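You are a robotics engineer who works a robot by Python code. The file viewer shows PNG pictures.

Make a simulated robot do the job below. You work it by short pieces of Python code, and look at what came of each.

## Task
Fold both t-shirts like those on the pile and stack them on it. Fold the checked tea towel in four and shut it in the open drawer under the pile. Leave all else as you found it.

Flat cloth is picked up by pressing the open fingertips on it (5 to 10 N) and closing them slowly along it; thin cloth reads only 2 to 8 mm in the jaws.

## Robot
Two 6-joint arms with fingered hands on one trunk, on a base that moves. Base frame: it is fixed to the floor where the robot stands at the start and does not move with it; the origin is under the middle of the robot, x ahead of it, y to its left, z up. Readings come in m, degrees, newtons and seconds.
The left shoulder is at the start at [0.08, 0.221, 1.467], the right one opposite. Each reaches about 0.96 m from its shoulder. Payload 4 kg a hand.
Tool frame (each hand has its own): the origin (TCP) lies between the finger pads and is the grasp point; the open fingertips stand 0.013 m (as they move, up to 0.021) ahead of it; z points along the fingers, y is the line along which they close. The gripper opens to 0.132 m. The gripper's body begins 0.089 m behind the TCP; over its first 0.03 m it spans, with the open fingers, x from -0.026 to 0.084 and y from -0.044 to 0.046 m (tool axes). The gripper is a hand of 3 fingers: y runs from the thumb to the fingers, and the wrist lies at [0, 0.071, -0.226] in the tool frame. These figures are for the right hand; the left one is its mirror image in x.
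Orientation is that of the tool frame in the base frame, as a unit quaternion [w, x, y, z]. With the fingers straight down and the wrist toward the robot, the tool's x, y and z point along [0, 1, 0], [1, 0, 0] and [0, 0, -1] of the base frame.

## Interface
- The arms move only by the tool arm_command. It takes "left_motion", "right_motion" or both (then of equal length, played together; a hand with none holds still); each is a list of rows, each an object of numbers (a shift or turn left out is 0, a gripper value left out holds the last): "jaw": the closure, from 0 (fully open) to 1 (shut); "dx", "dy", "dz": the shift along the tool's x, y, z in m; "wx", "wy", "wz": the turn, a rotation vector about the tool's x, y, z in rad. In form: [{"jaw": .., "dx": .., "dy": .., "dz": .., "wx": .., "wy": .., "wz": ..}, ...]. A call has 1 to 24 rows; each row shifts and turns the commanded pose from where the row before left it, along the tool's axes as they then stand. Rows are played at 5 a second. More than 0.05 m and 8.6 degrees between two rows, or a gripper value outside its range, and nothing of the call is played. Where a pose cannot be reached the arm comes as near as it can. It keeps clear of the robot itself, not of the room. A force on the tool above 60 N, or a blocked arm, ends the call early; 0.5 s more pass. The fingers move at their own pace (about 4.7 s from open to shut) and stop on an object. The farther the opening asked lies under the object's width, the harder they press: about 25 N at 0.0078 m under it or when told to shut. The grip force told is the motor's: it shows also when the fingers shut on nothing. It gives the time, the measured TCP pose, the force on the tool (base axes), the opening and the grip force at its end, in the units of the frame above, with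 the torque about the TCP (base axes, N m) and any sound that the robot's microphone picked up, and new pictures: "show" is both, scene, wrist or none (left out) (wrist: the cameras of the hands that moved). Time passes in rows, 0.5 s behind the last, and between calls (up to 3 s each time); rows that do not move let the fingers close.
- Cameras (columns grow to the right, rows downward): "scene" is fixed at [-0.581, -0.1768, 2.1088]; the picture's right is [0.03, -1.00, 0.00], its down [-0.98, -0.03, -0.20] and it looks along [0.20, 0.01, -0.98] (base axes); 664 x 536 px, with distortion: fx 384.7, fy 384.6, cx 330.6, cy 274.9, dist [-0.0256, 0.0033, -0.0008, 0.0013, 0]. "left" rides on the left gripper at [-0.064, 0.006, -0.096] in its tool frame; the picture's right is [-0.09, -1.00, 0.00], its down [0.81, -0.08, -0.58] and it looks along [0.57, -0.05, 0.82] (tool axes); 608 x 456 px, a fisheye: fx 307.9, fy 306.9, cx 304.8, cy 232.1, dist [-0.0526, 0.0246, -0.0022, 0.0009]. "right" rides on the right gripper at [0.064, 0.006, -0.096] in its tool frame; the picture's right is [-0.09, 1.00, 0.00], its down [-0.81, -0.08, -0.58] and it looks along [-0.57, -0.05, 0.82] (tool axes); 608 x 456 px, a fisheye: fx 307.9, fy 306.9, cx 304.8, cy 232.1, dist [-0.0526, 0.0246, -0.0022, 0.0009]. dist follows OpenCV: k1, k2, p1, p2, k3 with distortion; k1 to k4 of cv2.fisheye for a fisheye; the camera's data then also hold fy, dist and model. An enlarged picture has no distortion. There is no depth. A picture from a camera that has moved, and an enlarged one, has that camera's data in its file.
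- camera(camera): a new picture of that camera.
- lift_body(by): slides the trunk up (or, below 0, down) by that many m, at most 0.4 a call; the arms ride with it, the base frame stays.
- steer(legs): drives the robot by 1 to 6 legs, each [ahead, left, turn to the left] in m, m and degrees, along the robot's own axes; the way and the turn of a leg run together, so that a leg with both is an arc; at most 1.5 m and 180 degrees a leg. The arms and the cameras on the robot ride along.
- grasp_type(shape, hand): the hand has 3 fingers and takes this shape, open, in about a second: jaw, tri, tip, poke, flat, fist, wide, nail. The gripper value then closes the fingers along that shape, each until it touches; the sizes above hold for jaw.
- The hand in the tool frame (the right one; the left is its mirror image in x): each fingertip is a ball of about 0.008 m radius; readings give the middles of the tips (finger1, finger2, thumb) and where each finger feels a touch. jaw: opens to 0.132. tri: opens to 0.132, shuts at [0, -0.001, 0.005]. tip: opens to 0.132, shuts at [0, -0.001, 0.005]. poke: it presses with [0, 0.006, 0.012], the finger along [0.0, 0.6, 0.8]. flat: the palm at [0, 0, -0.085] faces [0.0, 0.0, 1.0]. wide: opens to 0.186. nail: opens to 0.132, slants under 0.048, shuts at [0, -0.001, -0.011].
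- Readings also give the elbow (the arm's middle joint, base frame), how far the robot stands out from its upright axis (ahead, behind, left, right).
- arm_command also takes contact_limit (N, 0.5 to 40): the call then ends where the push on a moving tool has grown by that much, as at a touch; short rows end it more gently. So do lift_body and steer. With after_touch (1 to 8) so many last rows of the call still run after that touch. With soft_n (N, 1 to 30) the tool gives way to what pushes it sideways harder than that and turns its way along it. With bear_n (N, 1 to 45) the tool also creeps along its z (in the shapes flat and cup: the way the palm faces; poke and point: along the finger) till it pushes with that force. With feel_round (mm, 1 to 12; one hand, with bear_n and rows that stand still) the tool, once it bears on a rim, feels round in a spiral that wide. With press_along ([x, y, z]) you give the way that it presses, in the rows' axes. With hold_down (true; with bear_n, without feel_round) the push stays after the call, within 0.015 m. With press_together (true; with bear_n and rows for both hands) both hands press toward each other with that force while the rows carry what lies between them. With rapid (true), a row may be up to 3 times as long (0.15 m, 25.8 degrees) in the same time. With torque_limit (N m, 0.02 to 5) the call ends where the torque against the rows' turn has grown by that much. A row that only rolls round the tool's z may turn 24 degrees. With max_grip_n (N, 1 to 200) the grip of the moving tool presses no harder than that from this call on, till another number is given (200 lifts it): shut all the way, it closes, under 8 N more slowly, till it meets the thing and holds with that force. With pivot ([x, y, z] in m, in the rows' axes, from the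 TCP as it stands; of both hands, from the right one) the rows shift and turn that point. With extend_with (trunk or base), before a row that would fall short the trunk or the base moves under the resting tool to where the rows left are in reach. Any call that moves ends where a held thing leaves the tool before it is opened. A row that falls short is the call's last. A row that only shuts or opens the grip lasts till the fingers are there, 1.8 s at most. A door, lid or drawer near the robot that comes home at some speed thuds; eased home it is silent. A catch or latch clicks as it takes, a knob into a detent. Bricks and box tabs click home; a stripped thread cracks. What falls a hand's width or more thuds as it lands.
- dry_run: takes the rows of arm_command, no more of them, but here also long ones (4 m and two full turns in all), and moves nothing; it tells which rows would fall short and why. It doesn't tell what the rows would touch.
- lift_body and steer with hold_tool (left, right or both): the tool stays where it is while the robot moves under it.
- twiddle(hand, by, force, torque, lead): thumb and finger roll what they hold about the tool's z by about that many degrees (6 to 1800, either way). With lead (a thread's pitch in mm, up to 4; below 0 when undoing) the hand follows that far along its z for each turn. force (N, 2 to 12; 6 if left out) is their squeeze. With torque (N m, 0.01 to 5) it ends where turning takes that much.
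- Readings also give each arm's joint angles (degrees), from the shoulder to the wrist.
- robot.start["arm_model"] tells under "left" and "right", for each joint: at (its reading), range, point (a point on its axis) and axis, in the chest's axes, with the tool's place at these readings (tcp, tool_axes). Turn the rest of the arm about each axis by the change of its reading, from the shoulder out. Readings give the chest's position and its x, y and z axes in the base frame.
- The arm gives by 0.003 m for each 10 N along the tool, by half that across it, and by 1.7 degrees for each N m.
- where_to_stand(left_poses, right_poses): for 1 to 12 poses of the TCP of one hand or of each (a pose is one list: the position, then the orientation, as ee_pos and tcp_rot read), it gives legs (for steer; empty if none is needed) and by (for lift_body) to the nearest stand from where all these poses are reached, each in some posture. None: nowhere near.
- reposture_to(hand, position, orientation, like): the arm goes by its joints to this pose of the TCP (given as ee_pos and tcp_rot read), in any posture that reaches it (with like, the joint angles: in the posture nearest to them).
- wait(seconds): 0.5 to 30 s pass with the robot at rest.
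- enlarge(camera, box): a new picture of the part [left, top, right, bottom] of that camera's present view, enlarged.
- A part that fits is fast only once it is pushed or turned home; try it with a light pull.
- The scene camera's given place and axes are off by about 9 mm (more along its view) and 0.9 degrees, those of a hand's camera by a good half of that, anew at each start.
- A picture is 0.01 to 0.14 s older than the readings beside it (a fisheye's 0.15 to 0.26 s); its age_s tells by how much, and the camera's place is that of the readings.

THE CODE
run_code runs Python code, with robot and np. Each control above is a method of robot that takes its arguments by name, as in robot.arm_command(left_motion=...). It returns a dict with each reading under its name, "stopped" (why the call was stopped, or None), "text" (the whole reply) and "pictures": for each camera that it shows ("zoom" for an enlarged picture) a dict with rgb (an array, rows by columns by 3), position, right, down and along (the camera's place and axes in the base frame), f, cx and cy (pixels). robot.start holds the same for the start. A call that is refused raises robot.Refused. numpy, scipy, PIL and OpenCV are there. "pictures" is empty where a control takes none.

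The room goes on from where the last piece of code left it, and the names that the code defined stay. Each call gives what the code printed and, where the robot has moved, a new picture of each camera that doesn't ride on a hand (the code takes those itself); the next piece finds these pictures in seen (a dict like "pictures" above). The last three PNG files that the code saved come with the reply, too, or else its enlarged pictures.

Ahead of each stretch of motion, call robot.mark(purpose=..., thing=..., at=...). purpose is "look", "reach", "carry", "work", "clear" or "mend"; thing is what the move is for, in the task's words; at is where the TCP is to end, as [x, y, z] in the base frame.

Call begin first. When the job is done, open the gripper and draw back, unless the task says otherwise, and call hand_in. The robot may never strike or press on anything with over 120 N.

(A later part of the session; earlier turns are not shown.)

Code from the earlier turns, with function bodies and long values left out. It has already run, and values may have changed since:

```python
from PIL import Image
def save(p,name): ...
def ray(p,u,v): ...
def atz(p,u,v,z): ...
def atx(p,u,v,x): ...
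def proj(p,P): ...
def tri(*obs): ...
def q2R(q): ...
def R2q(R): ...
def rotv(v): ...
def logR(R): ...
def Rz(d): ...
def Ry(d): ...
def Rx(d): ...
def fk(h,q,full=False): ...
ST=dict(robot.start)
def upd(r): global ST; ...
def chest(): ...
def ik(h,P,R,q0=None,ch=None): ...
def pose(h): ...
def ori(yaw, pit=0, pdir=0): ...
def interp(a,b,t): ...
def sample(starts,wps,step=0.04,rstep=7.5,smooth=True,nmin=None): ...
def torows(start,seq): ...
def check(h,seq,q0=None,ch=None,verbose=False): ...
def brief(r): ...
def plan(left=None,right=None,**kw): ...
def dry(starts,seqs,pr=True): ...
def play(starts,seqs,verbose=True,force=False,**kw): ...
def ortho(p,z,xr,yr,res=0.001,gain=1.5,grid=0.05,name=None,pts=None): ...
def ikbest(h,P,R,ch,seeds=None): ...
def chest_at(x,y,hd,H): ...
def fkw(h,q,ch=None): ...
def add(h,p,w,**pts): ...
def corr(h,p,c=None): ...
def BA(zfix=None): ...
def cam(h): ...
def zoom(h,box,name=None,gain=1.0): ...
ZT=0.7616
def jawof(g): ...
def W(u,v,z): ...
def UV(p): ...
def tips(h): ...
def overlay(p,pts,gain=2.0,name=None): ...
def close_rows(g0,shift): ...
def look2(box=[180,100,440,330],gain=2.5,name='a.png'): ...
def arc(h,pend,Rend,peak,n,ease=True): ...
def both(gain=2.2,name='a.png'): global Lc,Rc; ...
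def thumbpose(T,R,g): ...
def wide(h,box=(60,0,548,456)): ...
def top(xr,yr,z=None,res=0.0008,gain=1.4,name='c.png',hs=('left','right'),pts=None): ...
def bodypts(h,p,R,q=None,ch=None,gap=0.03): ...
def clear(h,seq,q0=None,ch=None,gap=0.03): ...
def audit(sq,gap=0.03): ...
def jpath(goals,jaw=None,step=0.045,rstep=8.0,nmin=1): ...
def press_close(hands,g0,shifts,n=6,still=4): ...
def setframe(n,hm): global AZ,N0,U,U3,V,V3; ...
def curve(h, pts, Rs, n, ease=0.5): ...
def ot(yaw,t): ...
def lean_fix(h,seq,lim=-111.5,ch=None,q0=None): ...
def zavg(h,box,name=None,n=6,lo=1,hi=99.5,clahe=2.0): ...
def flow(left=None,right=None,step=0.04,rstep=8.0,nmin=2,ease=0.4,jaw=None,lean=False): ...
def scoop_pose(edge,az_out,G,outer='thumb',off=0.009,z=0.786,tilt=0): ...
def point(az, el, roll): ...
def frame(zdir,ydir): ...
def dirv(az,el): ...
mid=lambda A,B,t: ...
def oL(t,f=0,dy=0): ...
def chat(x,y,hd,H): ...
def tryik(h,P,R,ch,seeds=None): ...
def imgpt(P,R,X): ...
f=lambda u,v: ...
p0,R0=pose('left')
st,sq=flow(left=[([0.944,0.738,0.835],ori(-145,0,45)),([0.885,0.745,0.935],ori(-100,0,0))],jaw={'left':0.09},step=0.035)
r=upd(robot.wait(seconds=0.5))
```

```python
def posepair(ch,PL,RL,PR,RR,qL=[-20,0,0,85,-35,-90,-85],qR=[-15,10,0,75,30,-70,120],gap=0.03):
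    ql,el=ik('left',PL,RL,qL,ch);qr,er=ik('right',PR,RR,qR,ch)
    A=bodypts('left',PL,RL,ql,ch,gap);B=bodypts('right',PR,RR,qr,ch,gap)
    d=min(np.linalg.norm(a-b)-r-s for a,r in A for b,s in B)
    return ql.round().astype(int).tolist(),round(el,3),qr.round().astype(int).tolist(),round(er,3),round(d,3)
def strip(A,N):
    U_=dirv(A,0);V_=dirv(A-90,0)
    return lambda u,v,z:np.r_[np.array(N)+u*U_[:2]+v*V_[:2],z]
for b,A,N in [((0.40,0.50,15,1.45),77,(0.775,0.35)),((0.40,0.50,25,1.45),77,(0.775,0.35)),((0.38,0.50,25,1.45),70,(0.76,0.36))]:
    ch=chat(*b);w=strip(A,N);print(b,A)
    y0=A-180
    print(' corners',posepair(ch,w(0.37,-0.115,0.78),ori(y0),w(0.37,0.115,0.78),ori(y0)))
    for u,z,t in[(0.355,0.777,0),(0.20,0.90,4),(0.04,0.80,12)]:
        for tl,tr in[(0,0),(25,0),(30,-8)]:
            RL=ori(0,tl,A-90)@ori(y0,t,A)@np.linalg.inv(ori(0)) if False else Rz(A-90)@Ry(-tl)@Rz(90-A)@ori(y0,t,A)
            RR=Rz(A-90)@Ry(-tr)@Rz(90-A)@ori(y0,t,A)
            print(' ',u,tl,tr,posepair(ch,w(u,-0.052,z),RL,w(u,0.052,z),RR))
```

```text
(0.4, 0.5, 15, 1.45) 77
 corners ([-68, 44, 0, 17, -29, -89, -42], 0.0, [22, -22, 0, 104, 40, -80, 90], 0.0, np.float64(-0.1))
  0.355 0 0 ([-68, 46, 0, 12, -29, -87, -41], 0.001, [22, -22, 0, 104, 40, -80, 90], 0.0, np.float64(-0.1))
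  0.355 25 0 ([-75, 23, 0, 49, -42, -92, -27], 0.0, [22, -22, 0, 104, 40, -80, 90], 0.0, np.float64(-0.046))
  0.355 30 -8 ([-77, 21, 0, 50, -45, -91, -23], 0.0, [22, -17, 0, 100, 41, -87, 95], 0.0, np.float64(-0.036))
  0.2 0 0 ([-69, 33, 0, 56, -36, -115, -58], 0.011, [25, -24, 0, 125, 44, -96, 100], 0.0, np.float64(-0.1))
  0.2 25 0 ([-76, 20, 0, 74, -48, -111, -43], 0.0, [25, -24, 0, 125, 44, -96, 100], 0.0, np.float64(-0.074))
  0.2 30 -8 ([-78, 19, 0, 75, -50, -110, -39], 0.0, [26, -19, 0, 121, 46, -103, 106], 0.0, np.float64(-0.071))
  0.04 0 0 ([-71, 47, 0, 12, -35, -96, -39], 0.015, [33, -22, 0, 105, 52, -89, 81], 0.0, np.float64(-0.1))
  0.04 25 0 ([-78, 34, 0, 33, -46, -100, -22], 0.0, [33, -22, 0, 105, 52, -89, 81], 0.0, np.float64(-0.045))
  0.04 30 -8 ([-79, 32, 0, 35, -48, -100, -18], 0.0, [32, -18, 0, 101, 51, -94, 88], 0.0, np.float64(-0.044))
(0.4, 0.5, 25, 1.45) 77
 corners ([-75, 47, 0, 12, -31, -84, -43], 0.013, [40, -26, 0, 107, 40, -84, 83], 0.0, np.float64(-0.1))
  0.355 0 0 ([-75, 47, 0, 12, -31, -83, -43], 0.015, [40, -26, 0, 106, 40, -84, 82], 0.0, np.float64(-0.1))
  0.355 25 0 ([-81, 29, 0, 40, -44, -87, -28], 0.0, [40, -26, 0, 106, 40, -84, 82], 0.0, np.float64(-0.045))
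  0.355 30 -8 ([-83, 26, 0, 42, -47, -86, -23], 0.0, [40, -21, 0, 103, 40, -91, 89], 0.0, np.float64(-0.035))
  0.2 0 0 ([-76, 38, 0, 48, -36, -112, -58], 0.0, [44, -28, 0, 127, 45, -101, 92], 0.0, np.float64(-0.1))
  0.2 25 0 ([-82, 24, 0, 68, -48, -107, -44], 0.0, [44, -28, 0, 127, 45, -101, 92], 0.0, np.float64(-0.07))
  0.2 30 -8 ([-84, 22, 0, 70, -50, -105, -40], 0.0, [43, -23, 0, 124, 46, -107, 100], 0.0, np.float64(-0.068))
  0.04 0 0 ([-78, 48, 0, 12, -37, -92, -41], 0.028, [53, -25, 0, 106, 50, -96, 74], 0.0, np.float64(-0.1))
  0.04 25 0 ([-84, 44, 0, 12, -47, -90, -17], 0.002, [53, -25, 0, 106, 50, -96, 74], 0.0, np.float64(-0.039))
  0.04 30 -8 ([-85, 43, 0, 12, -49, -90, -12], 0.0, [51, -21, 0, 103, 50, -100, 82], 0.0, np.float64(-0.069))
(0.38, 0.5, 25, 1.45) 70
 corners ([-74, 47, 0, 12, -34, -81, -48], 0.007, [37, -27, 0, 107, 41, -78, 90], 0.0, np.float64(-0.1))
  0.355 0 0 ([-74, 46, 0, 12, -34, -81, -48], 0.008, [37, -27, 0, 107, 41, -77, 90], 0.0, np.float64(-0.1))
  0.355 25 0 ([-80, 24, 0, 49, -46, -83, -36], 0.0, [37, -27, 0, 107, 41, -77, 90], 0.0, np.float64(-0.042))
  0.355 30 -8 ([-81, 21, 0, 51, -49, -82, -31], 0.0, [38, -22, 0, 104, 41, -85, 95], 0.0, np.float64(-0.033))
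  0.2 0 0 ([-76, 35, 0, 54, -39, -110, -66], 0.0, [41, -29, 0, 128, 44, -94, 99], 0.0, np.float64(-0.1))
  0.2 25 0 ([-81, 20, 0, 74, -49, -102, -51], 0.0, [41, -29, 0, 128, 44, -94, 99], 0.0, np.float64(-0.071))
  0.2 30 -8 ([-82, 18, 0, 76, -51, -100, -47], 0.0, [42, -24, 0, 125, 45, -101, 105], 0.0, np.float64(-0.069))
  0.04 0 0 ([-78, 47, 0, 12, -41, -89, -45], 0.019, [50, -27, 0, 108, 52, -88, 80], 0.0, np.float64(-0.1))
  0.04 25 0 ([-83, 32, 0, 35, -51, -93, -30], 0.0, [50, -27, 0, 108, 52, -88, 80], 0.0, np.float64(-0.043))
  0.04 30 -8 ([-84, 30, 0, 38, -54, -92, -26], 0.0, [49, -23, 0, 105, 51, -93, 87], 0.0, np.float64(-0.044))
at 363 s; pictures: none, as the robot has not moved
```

```python
def uv2(a): return np.array([np.cos(np.radians(a)),np.sin(np.radians(a))])
def strip(A,N):
    return lambda u,v,z:np.r_[np.array(N)+u*uv2(A)+v*uv2(A-90),z]
def tl_(a,az): return Rz(az)@Ry(-a)@Rz(-az)
for b,A,N in [((0.40,0.50,15,1.45),77,(0.775,0.35)),((0.40,0.50,25,1.45),77,(0.775,0.35)),((0.38,0.50,25,1.45),70,(0.76,0.36))]:
    ch=chat(*b);w=strip(A,N);print(b,A)
    y0=A-180
    print(' corners',posepair(ch,w(0.37,-0.115,0.78),ori(y0),w(0.37,0.115,0.78),ori(y0)))
    for u,z,t in[(0.355,0.777,0),(0.20,0.90,4),(0.04,0.80,12)]:
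        for tl,tr in[(0,0),(25,0),(30,-8)]:
            print(' ',u,tl,tr,posepair(ch,w(u,-0.052,z),tl_(tl,A-90)@ori(y0,t,A),w(u,0.052,z),tl_(tr,A-90)@ori(y0,t,A)))
```

```text
(0.4, 0.5, 15, 1.45) 77
 corners ([-27, -9, 0, 93, -40, -85, -87], 0.0, [-21, 27, 0, 48, 35, -48, 122], 0.0, np.float64(0.084))
  0.355 0 0 ([-29, 1, 0, 83, -40, -86, -85], 0.0, [-26, 16, 0, 63, 30, -50, 130], 0.0, np.float64(0.003))
  0.355 25 0 ([-30, -13, 0, 93, -46, -66, -65], 0.0, [-26, 16, 0, 63, 30, -50, 130], 0.0, np.float64(0.07))
  0.355 30 -8 ([-30, -15, 0, 93, -49, -61, -59], 0.0, [-23, 20, 0, 57, 37, -54, 128], 0.0, np.float64(0.083))
  0.2 0 0 ([-53, 6, 0, 97, -44, -115, -81], 0.006, [-9, -5, 0, 109, 35, -77, 127], 0.0, np.float64(-0.028))
  0.2 25 0 ([-60, -6, 0, 107, -50, -103, -59], 0.0, [-9, -5, 0, 109, 35, -77, 127], 0.0, np.float64(0.026))
  0.2 30 -8 ([-62, -8, 0, 108, -52, -100, -54], 0.0, [-6, -1, 0, 104, 40, -82, 130], 0.0, np.float64(0.04))
  0.04 0 0 ([-72, 29, 0, 44, -37, -110, -47], 0.0, [24, -15, 0, 99, 52, -83, 88], 0.0, np.float64(-0.073))
  0.04 25 0 ([-79, 18, 0, 59, -47, -108, -28], 0.0, [24, -15, 0, 99, 52, -83, 88], 0.0, np.float64(-0.023))
  0.04 30 -8 ([-81, 16, 0, 59, -49, -107, -23], 0.0, [24, -10, 0, 95, 52, -89, 94], 0.0, np.float64(-0.025))
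(0.4, 0.5, 25, 1.45) 77
 corners ([-36, -3, 0, 87, -40, -85, -89], 0.0, [-11, 18, 0, 61, 32, -52, 125], 0.0, np.float64(0.081))
  0.355 0 0 ([-38, 8, 0, 75, -40, -84, -85], 0.0, [-16, 9, 0, 73, 29, -52, 132], 0.0, np.float64(0.003))
  0.355 25 0 ([-38, -7, 0, 87, -45, -65, -66], 0.0, [-16, 9, 0, 73, 29, -52, 132], 0.0, np.float64(0.068))
  0.355 30 -8 ([-38, -9, 0, 88, -48, -60, -61], 0.0, [-13, 13, 0, 68, 36, -57, 130], 0.0, np.float64(0.083))
  0.2 0 0 ([-60, 11, 0, 90, -44, -113, -82], 0.0, [3, -11, 0, 114, 36, -78, 126], 0.0, np.float64(-0.031))
  0.2 25 0 ([-65, -2, 0, 102, -50, -100, -62], 0.0, [3, -11, 0, 114, 36, -78, 126], 0.0, np.float64(0.022))
  0.2 30 -8 ([-67, -4, 0, 103, -52, -97, -57], 0.0, [6, -7, 0, 110, 40, -84, 128], 0.0, np.float64(0.031))
  0.04 0 0 ([-79, 36, 0, 32, -38, -104, -47], 0.0, [41, -18, 0, 102, 52, -88, 83], 0.0, np.float64(-0.072))
  0.04 25 0 ([-85, 21, 0, 53, -48, -104, -30], 0.0, [41, -18, 0, 102, 52, -88, 83], 0.0, np.float64(-0.022))
  0.04 30 -8 ([-87, 20, 0, 54, -50, -103, -25], 0.0, [40, -14, 0, 98, 52, -93, 90], 0.0, np.float64(-0.035))
(0.38, 0.5, 25, 1.45) 70
 corners ([-33, 4, 0, 80, -40, -77, -96], 0.0, [-7, 23, 0, 54, 32, -48, 127], 0.0, np.float64(0.088))
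  0.355 0 0 ([-36, 14, 0, 66, -41, -77, -91], 0.0, [-12, 13, 0, 67, 27, -49, 135], 0.0, np.float64(0.004))
  0.355 25 0 ([-34, -1, 0, 81, -43, -57, -75], 0.0, [-12, 13, 0, 67, 27, -49, 135], 0.0, np.float64(0.072))
  0.355 30 -8 ([-33, -3, 0, 82, -45, -52, -71], 0.0, [-9, 17, 0, 62, 35, -54, 132], 0.0, np.float64(0.083))
  0.2 0 0 ([-57, 13, 0, 88, -45, -106, -89], 0.0, [4, -8, 0, 112, 33, -75, 131], 0.0, np.float64(-0.021))
  0.2 25 0 ([-60, -1, 0, 101, -49, -91, -69], 0.0, [4, -8, 0, 112, 33, -75, 131], 0.0, np.float64(0.033))
  0.2 30 -8 ([-61, -4, 0, 103, -50, -87, -64], 0.0, [7, -5, 0, 108, 38, -80, 132], 0.0, np.float64(0.053))
  0.04 0 0 ([-78, 31, 0, 41, -43, -102, -55], 0.0, [40, -19, 0, 103, 52, -82, 88], 0.0, np.float64(-0.07))
  0.04 25 0 ([-83, 16, 0, 60, -52, -99, -37], 0.0, [40, -19, 0, 103, 52, -82, 88], 0.0, np.float64(-0.019))
  0.04 30 -8 ([-85, 15, 0, 61, -54, -97, -32], 0.0, [40, -15, 0, 99, 52, -87, 94], 0.0, np.float64(-0.022))
at 363 s; pictures: none, as the robot has not moved
```

```python
zf=zavg('left',[275,110,405,240],'a.png',n=14,clahe=2.5)
zn=zavg('left',[320,0,430,110],'b.png',n=14,clahe=2.5)
zr2=zavg('right',[230,175,350,295],'c.png',n=14,clahe=2.5)
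Image.open('c.png').rotate(180).save('c.png')
```

```text
at 363 s; pictures: a.png, b.png, c.png
```

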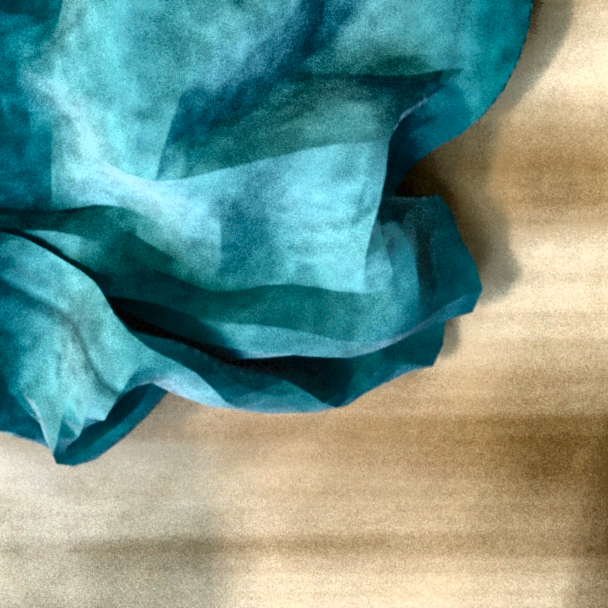

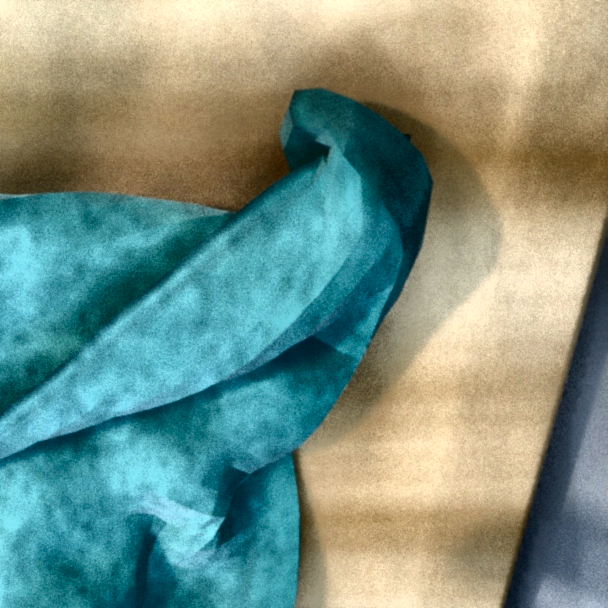

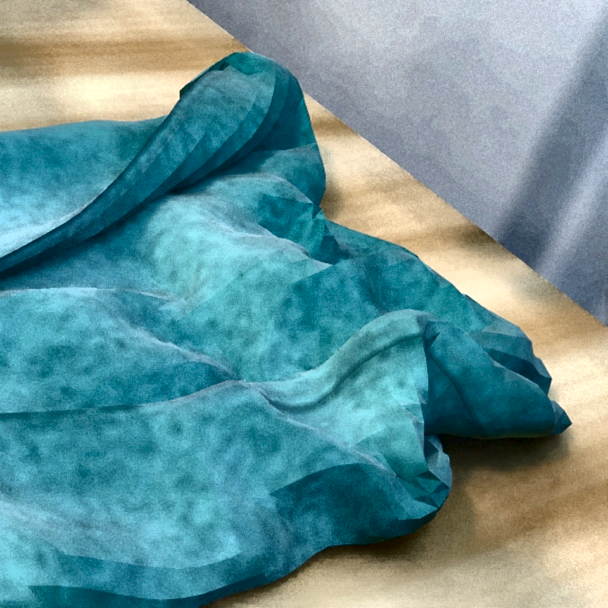

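```python
zs=zavg('scene',[130,50,310,230],'a.png',n=6,clahe=3)
def sp(u,v,z): return atz(zs,u,v,z).round(3)
print(zs['rgb'].shape)
```

```text
(536, 664, 3)
at 363 s; pictures: a.png
```

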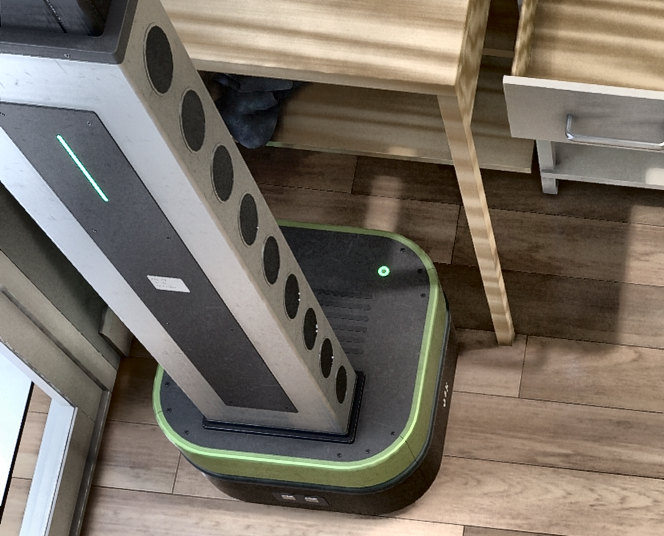

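```python
R=ori(-100,18,80);tipoff=np.array([0,0.029,0.005])
Pt=np.array([0.842,0.486,0.785]);P=Pt-R@tipoff
print(P)
robot.mark(purpose='mend',thing='teal t-shirt: slide it back from the wall',at=P.tolist())
st,sq=flow(right=[([0.93,0.52,0.875],ori(-112,22,90)),(P+[0.01,0,0.045],R),(P,R)],jaw={'right':0.04},step=0.035)
audit(sq,0.05);print(check('right',sq['right']))
r=play(st,sq)
print(tips('right'))
z1=zavg('right',[200,80,460,340],'a.png',n=6)
```

```text
[0.8465 0.5116 0.7987]
right 8 {'wall': 0.293, 'far': 0.146, 'sill': 0.137, 'top': 0.049, 'ik': 0.0} [-22.   4.   0.  70.  62. -57.  90.]
between 0.118
(0.0, np.float64(7.4), array([-22.,   4.,   0.,  70.,  62., -57.,  90.]), array([-22.,   3.,   0.,  51.,  58., -62.,  90.]), array([-18.,  27.,   0.,  79.,  64., -54., 115.]))
t=364.9 stopped=None
 left p=[0.8855, 0.745, 0.9351] F=[0.2, -0.4, -0.3] gap=0.0905 gf=0.1 q=[0.6, 0.2, 0.0, 102.9, -40.1, -95.7, -103.9]
 right p=[0.8464, 0.5118, 0.7996] F=[-0.1, -0.7, 0.9] gap=0.0397 gf=0.1 q=[-22.6, 3.4, 0.0, 70.7, 61.8, -57.1, 91.1]
[[0.8536 0.484  0.787 ]
 [0.8297 0.4892 0.7865]
 [0.8517 0.54   0.8051]]
at 365 s; pictures: scene, a.png
```

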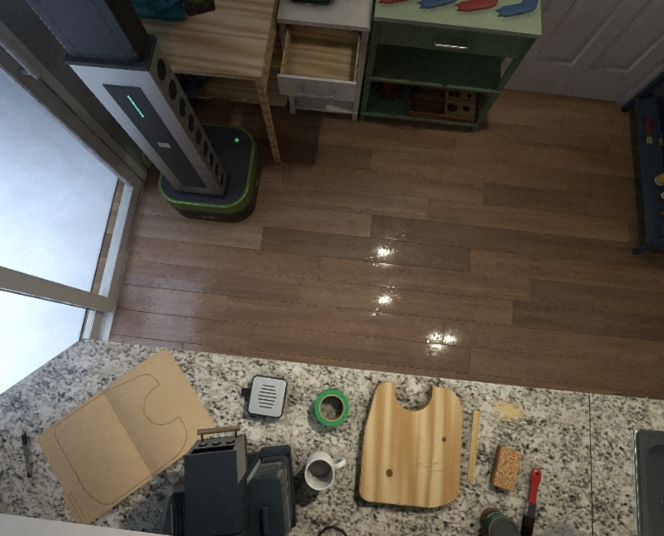

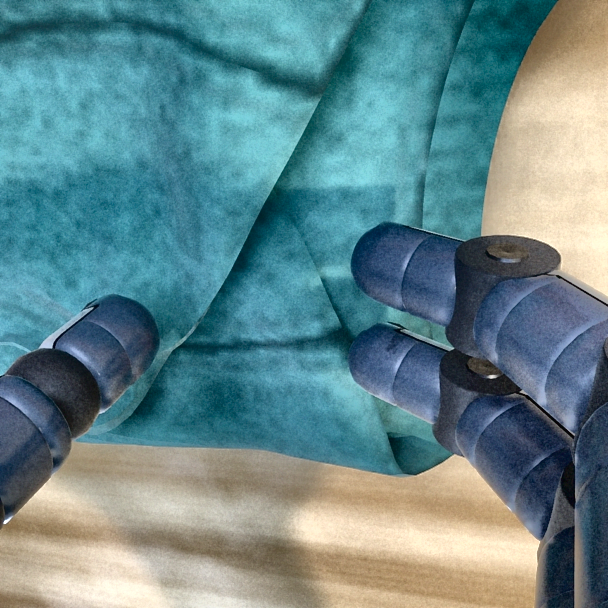

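```python
p0,R0=pose('right');dn=R0.T@np.array([0,0,-1.])
def row(dw,R0): 
    d=R0.T@np.array(dw);return dict(dx=float(d[0]),dy=float(d[1]),dz=float(d[2]))
r=upd(robot.arm_command(right_motion=[row([0.001,-0.005,-0.005],R0)]+[{}]*4,bear_n=3.5,press_along=dn.tolist()));brief(r)
p0,R0=pose('right');dn=R0.T@np.array([0,0,-1.])
w=np.array([0.5,1,1,1,1,1,1,0.5]);w/=w.sum()
r=upd(robot.arm_command(right_motion=[row(np.array([-0.05,-0.075,0])*k,R0) for k in w],bear_n=3.5,press_along=dn.tolist()));brief(r)
top((0.68,1.02),(0.34,0.88),z=ZT+0.008,res=0.0008,gain=2.5,name='c.png',hs=('left',))
zs=zoom('scene',[110,0,230,60],'b.png',gain=2.0)
```

```text
t=366.1 stopped=None
 left p=[0.885, 0.745, 0.9352] F=[0.0, -0.3, -0.2] gap=0.0905 gf=0.0 q=[0.6, 0.2, 0.0, 102.9, -40.1, -95.7, -103.9]
 right p=[0.8466, 0.5067, 0.7911] F=[-0.9, -1.2, 0.8] gap=0.0397 gf=0.0 q=[-21.9, 3.8, 0.0, 68.6, 62.7, -57.0, 89.1]
t=368.2 stopped=None
 left p=[0.8849, 0.7449, 0.9353] F=[-0.1, -0.3, -0.2] gap=0.0905 gf=0.1 q=[0.6, 0.2, 0.0, 102.9, -40.1, -95.7, -103.9]
 right p=[0.7973, 0.4313, 0.782] F=[1.1, -0.1, 2.5] gap=0.0394 gf=0.0 q=[-11.5, -5.8, 0.0, 77.5, 62.4, -65.4, 83.0]
at 368 s; pictures: scene, c.png, b.png
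```

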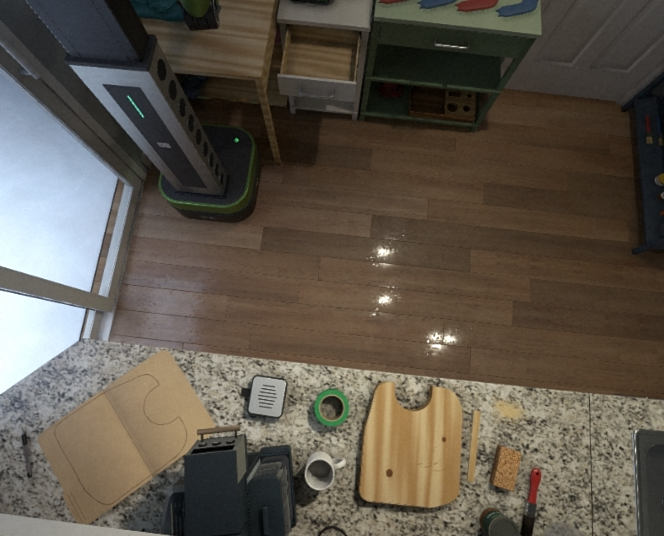

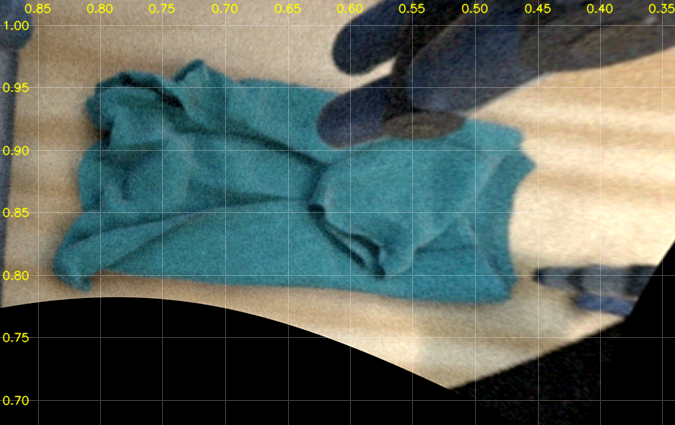

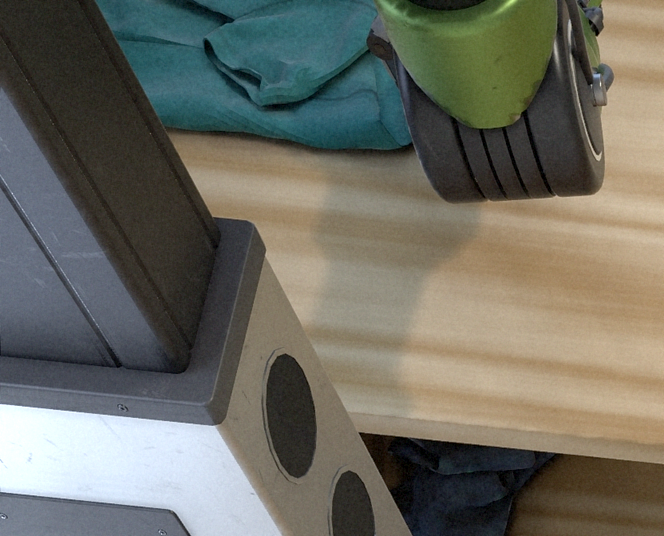

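```python
R=ori(-100,18,80)
st,sq=flow(right=[([0.805,0.445,0.815],R),([0.84,0.50,0.815],R),([0.8465,0.508,0.788],R)],step=0.03)
r=play(st,sq)
p0,R0=pose('right');dn=R0.T@np.array([0,0,-1.])
r=upd(robot.arm_command(right_motion=[{}]*4,bear_n=4.5,press_along=dn.tolist()));brief(r);print(tips('right'))
if r['right_force'][2]>2.5:
    p0,R0=pose('right');dn=R0.T@np.array([0,0,-1.])
    r=upd(robot.arm_command(right_motion=[row(np.array([-0.05,-0.075,0])*k,R0) for k in w],bear_n=4,press_along=dn.tolist()));brief(r)
top((0.68,1.02),(0.34,0.88),z=ZT+0.008,res=0.0008,gain=2.5,name='c.png',hs=('left',))
zs=zoom('scene',[110,0,230,60],'b.png',gain=2.0)
```

```text
t=370.0 stopped=None
 left p=[0.885, 0.745, 0.9352] F=[-0.1, -0.3, -0.1] gap=0.0905 gf=0.0 q=[0.6, 0.1, 0.0, 103.0, -40.1, -95.7, -103.9]
 right p=[0.8459, 0.508, 0.7879] F=[-0.2, -1.0, 1.0] gap=0.0397 gf=0.0 q=[-22.1, 3.9, 0.0, 67.9, 63.2, -56.7, 87.8]
t=371.2 stopped=None
 left p=[0.885, 0.745, 0.9353] F=[0.1, -0.3, -0.1] gap=0.0905 gf=0.1 q=[0.6, 0.2, 0.0, 102.9, -40.1, -95.7, -103.9]
 right p=[0.846, 0.5078, 0.7834] F=[0.1, -1.7, 2.2] gap=0.0397 gf=0.1 q=[-22.1, 4.3, 0.0, 66.6, 63.7, -56.3, 86.8]
[[0.8536 0.4807 0.7706]
 [0.8296 0.4856 0.7699]
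 [0.851  0.536  0.789 ]]
at 371 s; pictures: scene, c.png, b.png
```

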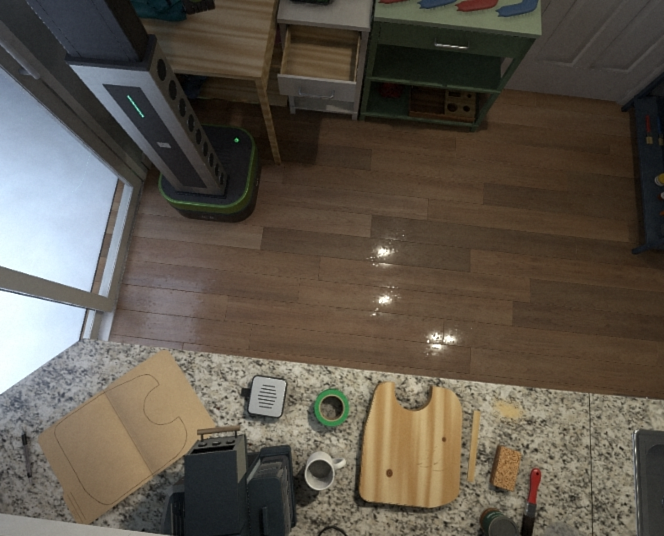

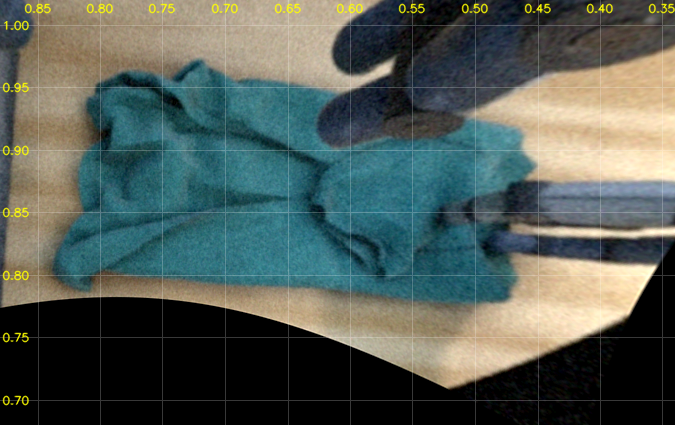

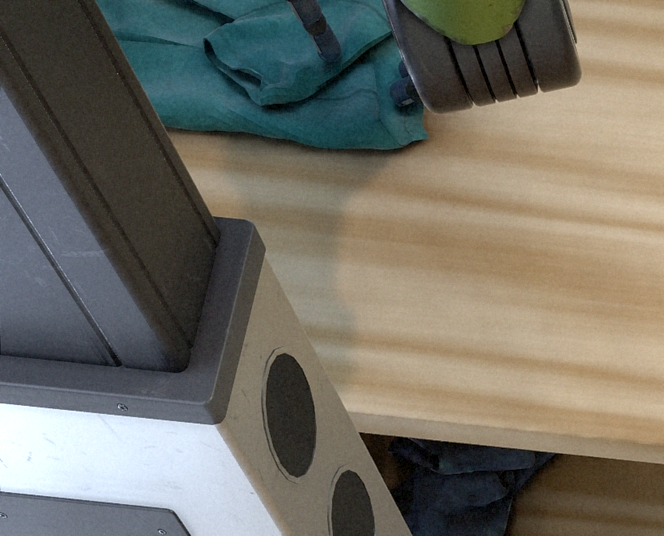

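```python
p0,R0=pose('right');dn=R0.T@np.array([0,0,-1.])
r=upd(robot.arm_command(right_motion=[{}]*3+[row(np.array([-0.05,-0.075,0])*k,R0) for k in w],bear_n=5,press_along=dn.tolist()));brief(r)
top((0.68,1.02),(0.34,0.88),z=ZT+0.008,res=0.0008,gain=2.5,name='c.png',hs=('left',))
zs=zoom('scene',[110,0,230,60],'b.png',gain=2.0)
```

```text
t=374.0 stopped=None
 left p=[0.885, 0.745, 0.9353] F=[0.0, -0.4, 0.0] gap=0.0905 gf=0.1 q=[0.6, 0.2, 0.0, 102.8, -40.1, -95.7, -103.9]
 right p=[0.7971, 0.4329, 0.7828] F=[0.7, 1.0, 6.8] gap=0.0406 gf=0.1 q=[-11.8, -6.0, 0.0, 77.8, 62.4, -65.4, 82.6]
at 374 s; pictures: scene, c.png, b.png
```

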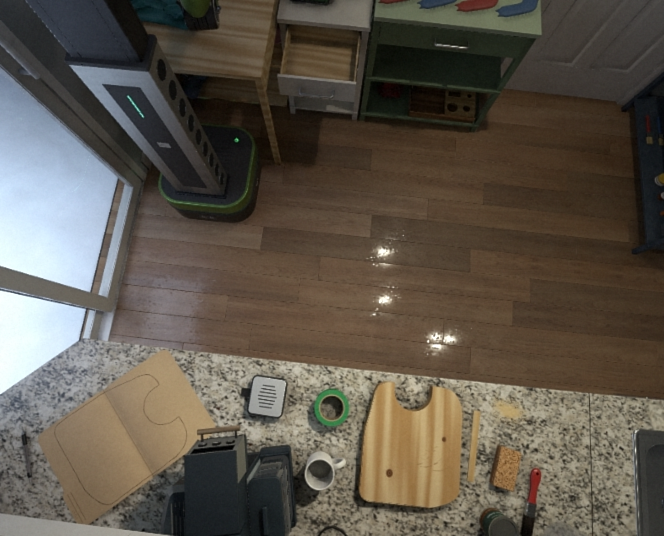

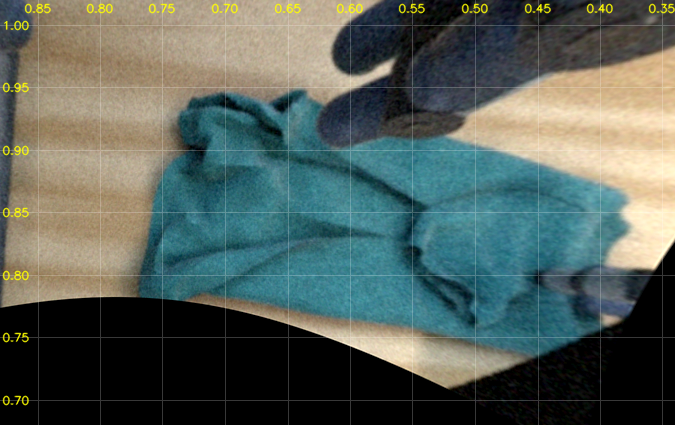

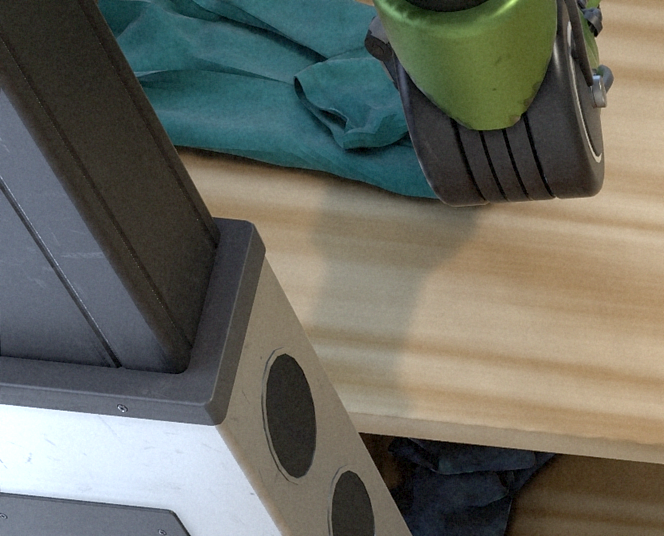

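```python
for H in(1.496,1.45):
    ch=chat(0.399,0.48,16,H)
    print(H,posepair(ch,np.array([0.765,0.755,0.785]),ori(-90),np.array([0.985,0.70,0.78]),ori(-115)))
B=np.array([0.399,0.4803,0]);Tm=Rz(-20)
def pre(P,R,dz=0.046): return B+Tm@(np.array(P)-B)+[0,0,dz],Tm@R
PL,RL=pre([0.765,0.745,0.875],ori(-92));PR,RR=pre([0.95,0.69,0.87],ori(-112))
print(PL,PR)
robot.mark(purpose='mend',thing='teal t-shirt: take both hem corners to pull the hem flat',at=[0.95,0.69,0.87])
p0,R0=pose('right')
st,sq=flow(left=[(PL,RL)],right=[(p0+[0.005,0,0.04],R0),([0.90,0.45,0.895],ori(-120,8,80)),(PR,RR)],jaw={'left':0.04,'right':0.04},step=0.04)
audit(sq,0.05);print(check('left',sq['left']),check('right',sq['right']))
```

```text
1.496 ([-21, -2, 0, 79, -40, -84, -78], 0.0, [-24, 42, 0, 12, 47, -22, 115], 0.01, np.float64(0.076))
1.45 ([-21, -4, 0, 89, -40, -90, -84], 0.0, [-24, 33, 0, 37, 28, -37, 137], 0.0, np.float64(0.065))
[0.8335 0.6039 0.921 ] [0.9885 0.4889 0.916 ]
left 8 {'wall': 0.082, 'far': 0.329, 'sill': 0.279, 'top': 0.192, 'ik': 0.0} [ -23.   -4.    0.  105.  -41. -101.  -94.]
right 8 {'wall': 0.329, 'far': 0.172, 'sill': 0.122, 'top': 0.068, 'ik': 0.0} [-24.  21.   0.  73.  20. -58. 147.]
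between 0.045
(0.0, np.float64(3.5), array([ -23.,   -4.,    0.,  105.,  -41., -101.,  -94.]), array([ -23.,   -4.,    0.,  103.,  -41., -101., -103.]), array([ -1.,  -0.,   0., 105., -40., -96., -94.])) (0.0, np.float64(11.1), array([-24.,  21.,   0.,  73.,  20., -58., 147.]), array([-24.,  -7.,   0.,  73.,  20., -69.,  88.]), array([-12.,  21.,   0.,  93.,  60., -58., 147.]))
at 374 s; pictures: none, as the robot has not moved
```

```python
Tm=Rz(-26)
PL,RL=pre([0.76,0.75,0.875],ori(-90));PR,RR=pre([0.95,0.69,0.87],ori(-108))
st,sq=flow(left=[(PL,RL)],right=[(p0+[0.005,0,0.04],R0),([0.90,0.42,0.895],ori(-120,8,80)),(PR,RR)],jaw={'left':0.04,'right':0.04},step=0.04)
audit(sq,0.05);print(check('left',sq['left']),check('right',sq['right']))
r=play(st,sq)
r=upd(robot.steer(legs=[[0,0,26]]));brief(r);print(ST['robot x, y, heading'])
r=upd(robot.lift_body(by=-0.046));brief(r);print(ST['chest position'])
both()
top((0.68,1.02),(0.34,0.84),z=ZT+0.008,res=0.0008,gain=2.5,name='c.png')
```

```text
left 8 {'wall': 0.086, 'far': 0.328, 'sill': 0.278, 'top': 0.192, 'ik': 0.0} [ -28.   -1.    0.  102.  -41. -102.  -93.]
right 8 {'wall': 0.392, 'far': 0.172, 'sill': 0.122, 'top': 0.068, 'ik': 0.0} [-18.  17.   0.  78.  23. -62. 143.]
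between 0.054
(0.0, np.float64(4.3), array([ -28.,   -1.,    0.,  102.,  -41., -102.,  -93.]), array([ -28.,   -2.,    0.,  102.,  -41., -102., -103.]), array([ -2.,  -0.,   0., 104., -40., -96., -93.])) (0.0, np.float64(10.0), array([-18.,  17.,   0.,  78.,  23., -62., 143.]), array([-18.,  -7.,   0.,  78.,  23., -68.,  88.]), array([-12.,  17.,   0.,  93.,  60., -62., 143.]))
t=376.9 stopped=None
 left p=[0.8421, 0.5638, 0.9216] F=[-0.1, -0.3, 0.1] gap=0.0394 gf=0.0 q=[-27.8, -1.4, 0.0, 102.4, -40.9, -101.9, -92.4]
 right p=[0.9861, 0.4259, 0.9119] F=[-0.9, 0.3, 1.1] gap=0.0403 gf=0.0 q=[-18.0, 16.7, 0.0, 78.2, 22.9, -61.3, 143.3]
t=378.8 stopped=None
 left p=[0.7615, 0.7492, 0.9216] F=[-0.2, -0.4, -0.1] gap=0.0394 gf=0.1 q=[-27.8, -1.4, 0.0, 102.4, -40.9, -101.9, -92.4]
 right p=[0.9512, 0.6878, 0.9119] F=[-0.5, -0.1, 0.8] gap=0.0403 gf=0.1 q=[-18.0, 16.7, 0.0, 78.2, 22.9, -61.3, 143.3]
[0.3987, 0.4772, 22.1]
t=379.9 stopped=None
 left p=[0.7609, 0.7496, 0.8763] F=[-0.3, -0.3, 0.2] gap=0.0394 gf=0.1 q=[-27.8, -1.4, 0.0, 102.5, -40.9, -102.0, -92.5]
 right p=[0.9508, 0.6882, 0.8665] F=[0.1, 0.4, 0.6] gap=0.0403 gf=0.1 q=[-18.0, 16.6, 0.0, 78.3, 22.9, -61.3, 143.4]
[0.3997, 0.4817, 1.4501]
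at 380 s; pictures: scene, a.png, c.png
```

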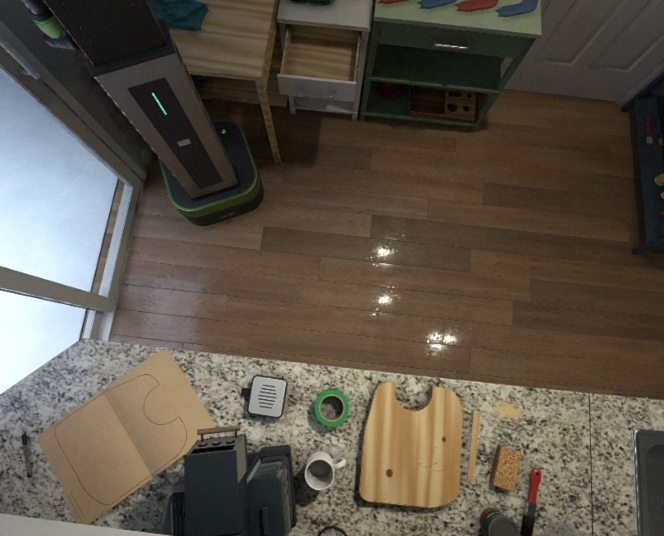

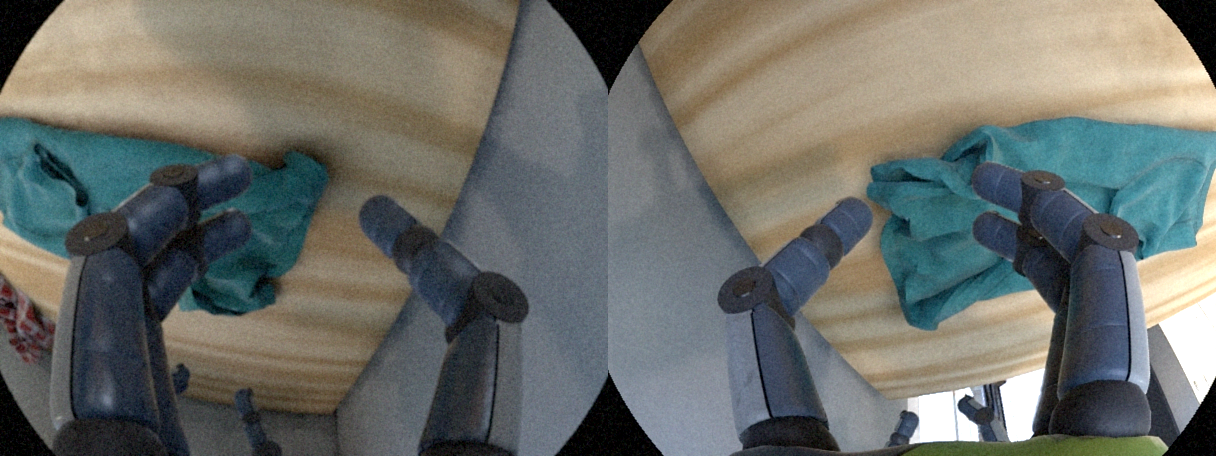

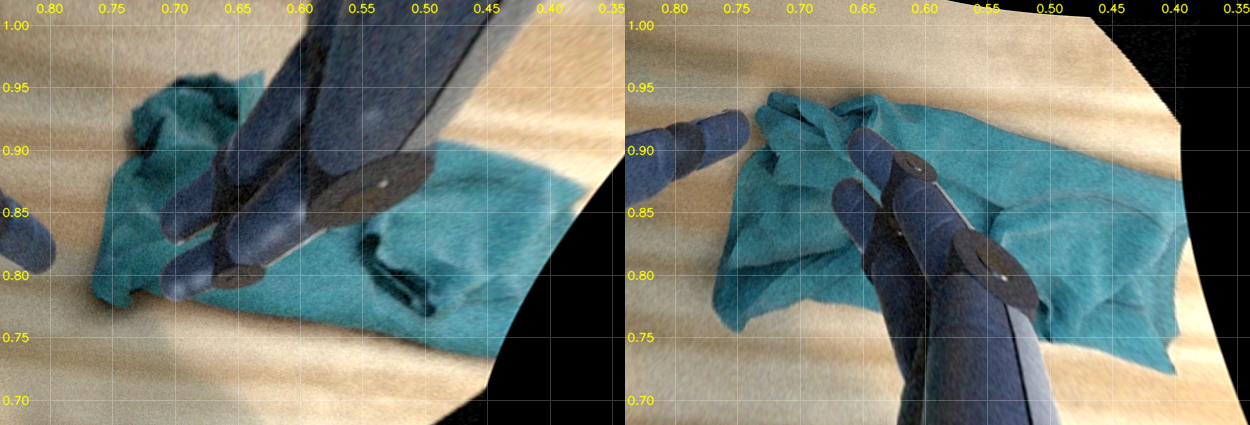

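```python
zRf=zavg('right',[245,115,375,245],'a.png',n=14,clahe=2.5)
zLn=zavg('left',[245,120,355,230],'b.png',n=14,clahe=2.5)
zRn=zavg('right',[265,245,375,355],'c.png',n=14,clahe=2.5)
zLf=zavg('left',[185,225,295,335],'d.png',n=14,clahe=2.5)
Image.fromarray(np.hstack([np.asarray(Image.open(n)) for n in('a.png','d.png')])).save('a.png')
Image.fromarray(np.hstack([np.asarray(Image.open(n)) for n in('b.png','c.png')])).save('b.png')
import os;os.remove('c.png');os.remove('d.png')
```

```text
at 380 s; pictures: a.png, b.png
```

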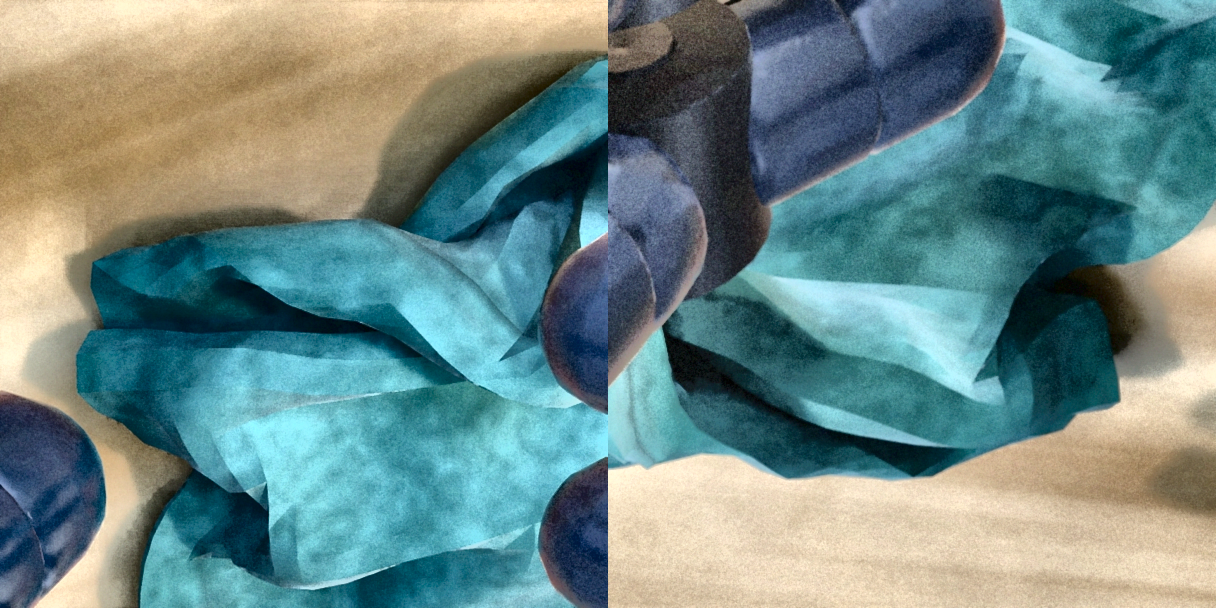

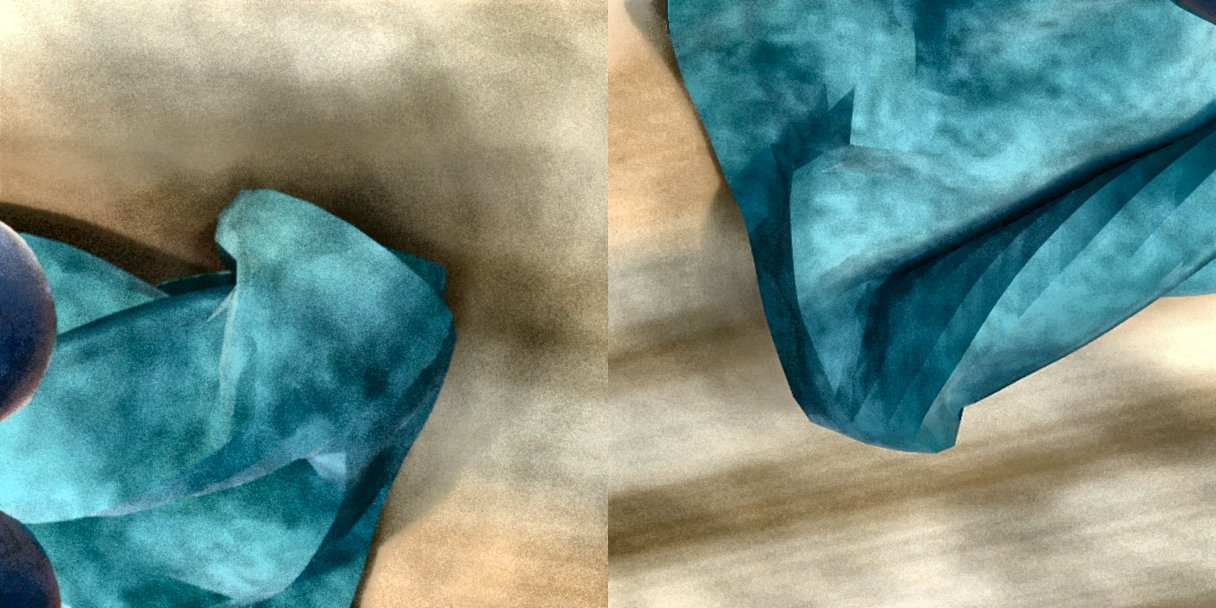

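```python
for k,a,b in [('near tip',(245,191),(337,450)),('near notch',(236,272),(355,407)),('near hem pt',(452,320),(200,420)),('near crease',(305,458),(272,285))]:
    print(k,tri((zLn,*a),(zRn,*b)))
for k,a,b in [('ridge end',(93,262),(465,428)),('lobe end',(80,345),(510,402)),('ridge peak',(228,266),(330,475)),('ridge mid',(365,320),(170,475)),('pleat',(268,487),(365,390))]:
    print(k,tri((zRf,*a),(zLf,*b)))
for uv in[(93,262),(228,266),(365,320),(350,220),(200,236),(240,328)]:
    print(uv,[atz(zRf,*uv,z).round(3).tolist() for z in(0.765,0.78,0.795)])
for yaw,t in[(-10,10),(-10,20),(-20,8),(-20,15),(-30,8),(-125,0),(-135,0)]:
    R=ori(yaw,t,46);print(yaw,t,tryik('right',np.array([0.935,0.70,0.782]),R,chest()))
```

```text
near tip (array([0.7704, 0.7406, 0.7832]), [0.0025, 0.0025])
near notch (array([0.7805, 0.7367, 0.7822]), [0.001, 0.001])
near hem pt (array([0.7856, 0.7658, 0.7796]), [0.0003, 0.0003])
near crease (array([0.81  , 0.7448, 0.7743]), [0.0044, 0.0044])
ridge end (array([0.9453, 0.7257, 0.7661]), [0.0013, 0.0013])
lobe end (array([0.9339, 0.7343, 0.7681]), [0.0015, 0.0015])
ridge peak (array([0.9421, 0.7019, 0.7826]), [0.0006, 0.0006])
ridge mid (array([0.9303, 0.6804, 0.7949]), [0.0041, 0.0041])
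pleat (array([0.9084, 0.7103, 0.7899]), [0.0006, 0.0006])
(93, 262) [[0.945, 0.725, 0.765], [0.95, 0.72, 0.78], [0.955, 0.716, 0.795]]
(228, 266) [[0.935, 0.705, 0.765], [0.941, 0.702, 0.78], [0.947, 0.699, 0.795]]
(365, 320) [[0.917, 0.688, 0.765], [0.924, 0.686, 0.78], [0.931, 0.684, 0.795]]
(350, 220) [[0.935, 0.684, 0.765], [0.94, 0.682, 0.78], [0.946, 0.681, 0.795]]
(200, 236) [[0.942, 0.707, 0.765], [0.947, 0.704, 0.78], [0.952, 0.7, 0.795]]
(240, 328) [[0.924, 0.708, 0.765], [0.931, 0.704, 0.78], [0.937, 0.701, 0.795]]
-10 10 [[-18, 34, 0, 37, 30, -90, 41]]
-10 20 [[-17, 24, 0, 53, 31, -87, 39]]
-20 8 [[-17, 33, 0, 37, 34, -87, 50], [-17, 33, 0, 37, -146, 87, -130]]
-20 15 [[-17, 26, 0, 49, 35, -85, 48], [-17, 26, 0, 49, -145, 85, -132]]
-30 8 [[-17, 30, 0, 42, 38, -84, 58], [-17, 30, 0, 42, -142, 84, -122]]
-125 0 [[-23, 17, 0, 63, 10, -41, 164]]
-135 0 []
at 380 s; pictures: none, as the robot has not moved
```

```python
RLg=ori(-168,0,0);RRg=ori(-12,4,46)
PLg=np.array([0.779,0.746,0.785]);PRg=np.array([0.9435,0.703,0.780])
st,sq=flow(left=[(PLg+[-0.003,0.002,0.05],ori(-150)),(PLg+[0,0,0.025],RLg),(PLg,RLg)],right=[(PRg+[0.003,-0.005,0.065],ori(-45,4,46)),(PRg+[0.003,0,0.03],RRg),(PRg,RRg)],jaw={'left':0.026,'right':0.022},step=0.03)
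audit(sq,0.03);print(check('left',sq['left']),check('right',sq['right']))
r=play(st,sq)
def two(boxL=[215,90,415,290],boxR=[195,90,395,290],n=8,name='a.png',clahe=2.0):
    global zL,zR
    zL=zavg('left',boxL,'_l.png',n=n,clahe=clahe);zR=zavg('right',boxR,'_r.png',n=n,clahe=clahe)
    im=np.hstack([np.asarray(Image.open(k)) for k in('_l.png','_r.png')]);os.remove('_l.png');os.remove('_r.png')
    Image.fromarray(im).save(name)
two()
print(tips('left'),tips('right'))
```

```text
left 18 {'wall': 0.06, 'far': 0.412, 'sill': 0.395, 'top': 0.056, 'ik': 0.0} [ -19.   -8.    0.   94.   -8.  -46. -167.]
right 18 {'wall': 0.096, 'far': 0.198, 'sill': 0.148, 'top': 0.049, 'ik': 0.006} [-18.  47.   0.  12.  31. -82.  40.]
between 0.046
(0.0, np.float64(6.3), array([ -19.,   -8.,    0.,   94.,   -8.,  -46., -167.]), array([ -28.,   -9.,    0.,   94.,  -41., -100., -168.]), array([-19.,  -2.,   0., 104.,  -8., -46., -95.])) (0.0064, np.float64(14.6), array([-18.,  47.,   0.,  12.,  31., -82.,  40.]), array([-18.,  17.,   0.,  12.,  26., -95.,  40.]), array([-15.,  48.,   0.,  77.,  40., -63., 138.]))
right hand would fall short: row 18 (row 18: the arm is stretched; short by 0.015 m and 0.0 degrees; the last pose is in reach with the trunk moved by -0.05 m; with extend_with the robot looks for a place from which the rows are in reach)
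left fingertips at the last pose, as now bent (base frame): [[0.749, 0.752, 0.779], [0.754, 0.728, 0.779], [0.807, 0.752, 0.78]]
right fingertips at the last pose, as now bent (base frame): [[0.974, 0.709, 0.777], [0.969, 0.685, 0.776], [0.916, 0.709, 0.775]]
Traceback (most recent call last):
  File "code171", line 5, in <module>
    r=play(st,sq)
  File "code8", line 13, in play
    if not force and not dry(starts,seqs): raise RuntimeError('dry run fails')
                                           ^^^^^^^^^^^^^^^^^^^^^^^^^^^^^^^^^^^
RuntimeError: dry run fails
at 380 s; pictures: scene
```

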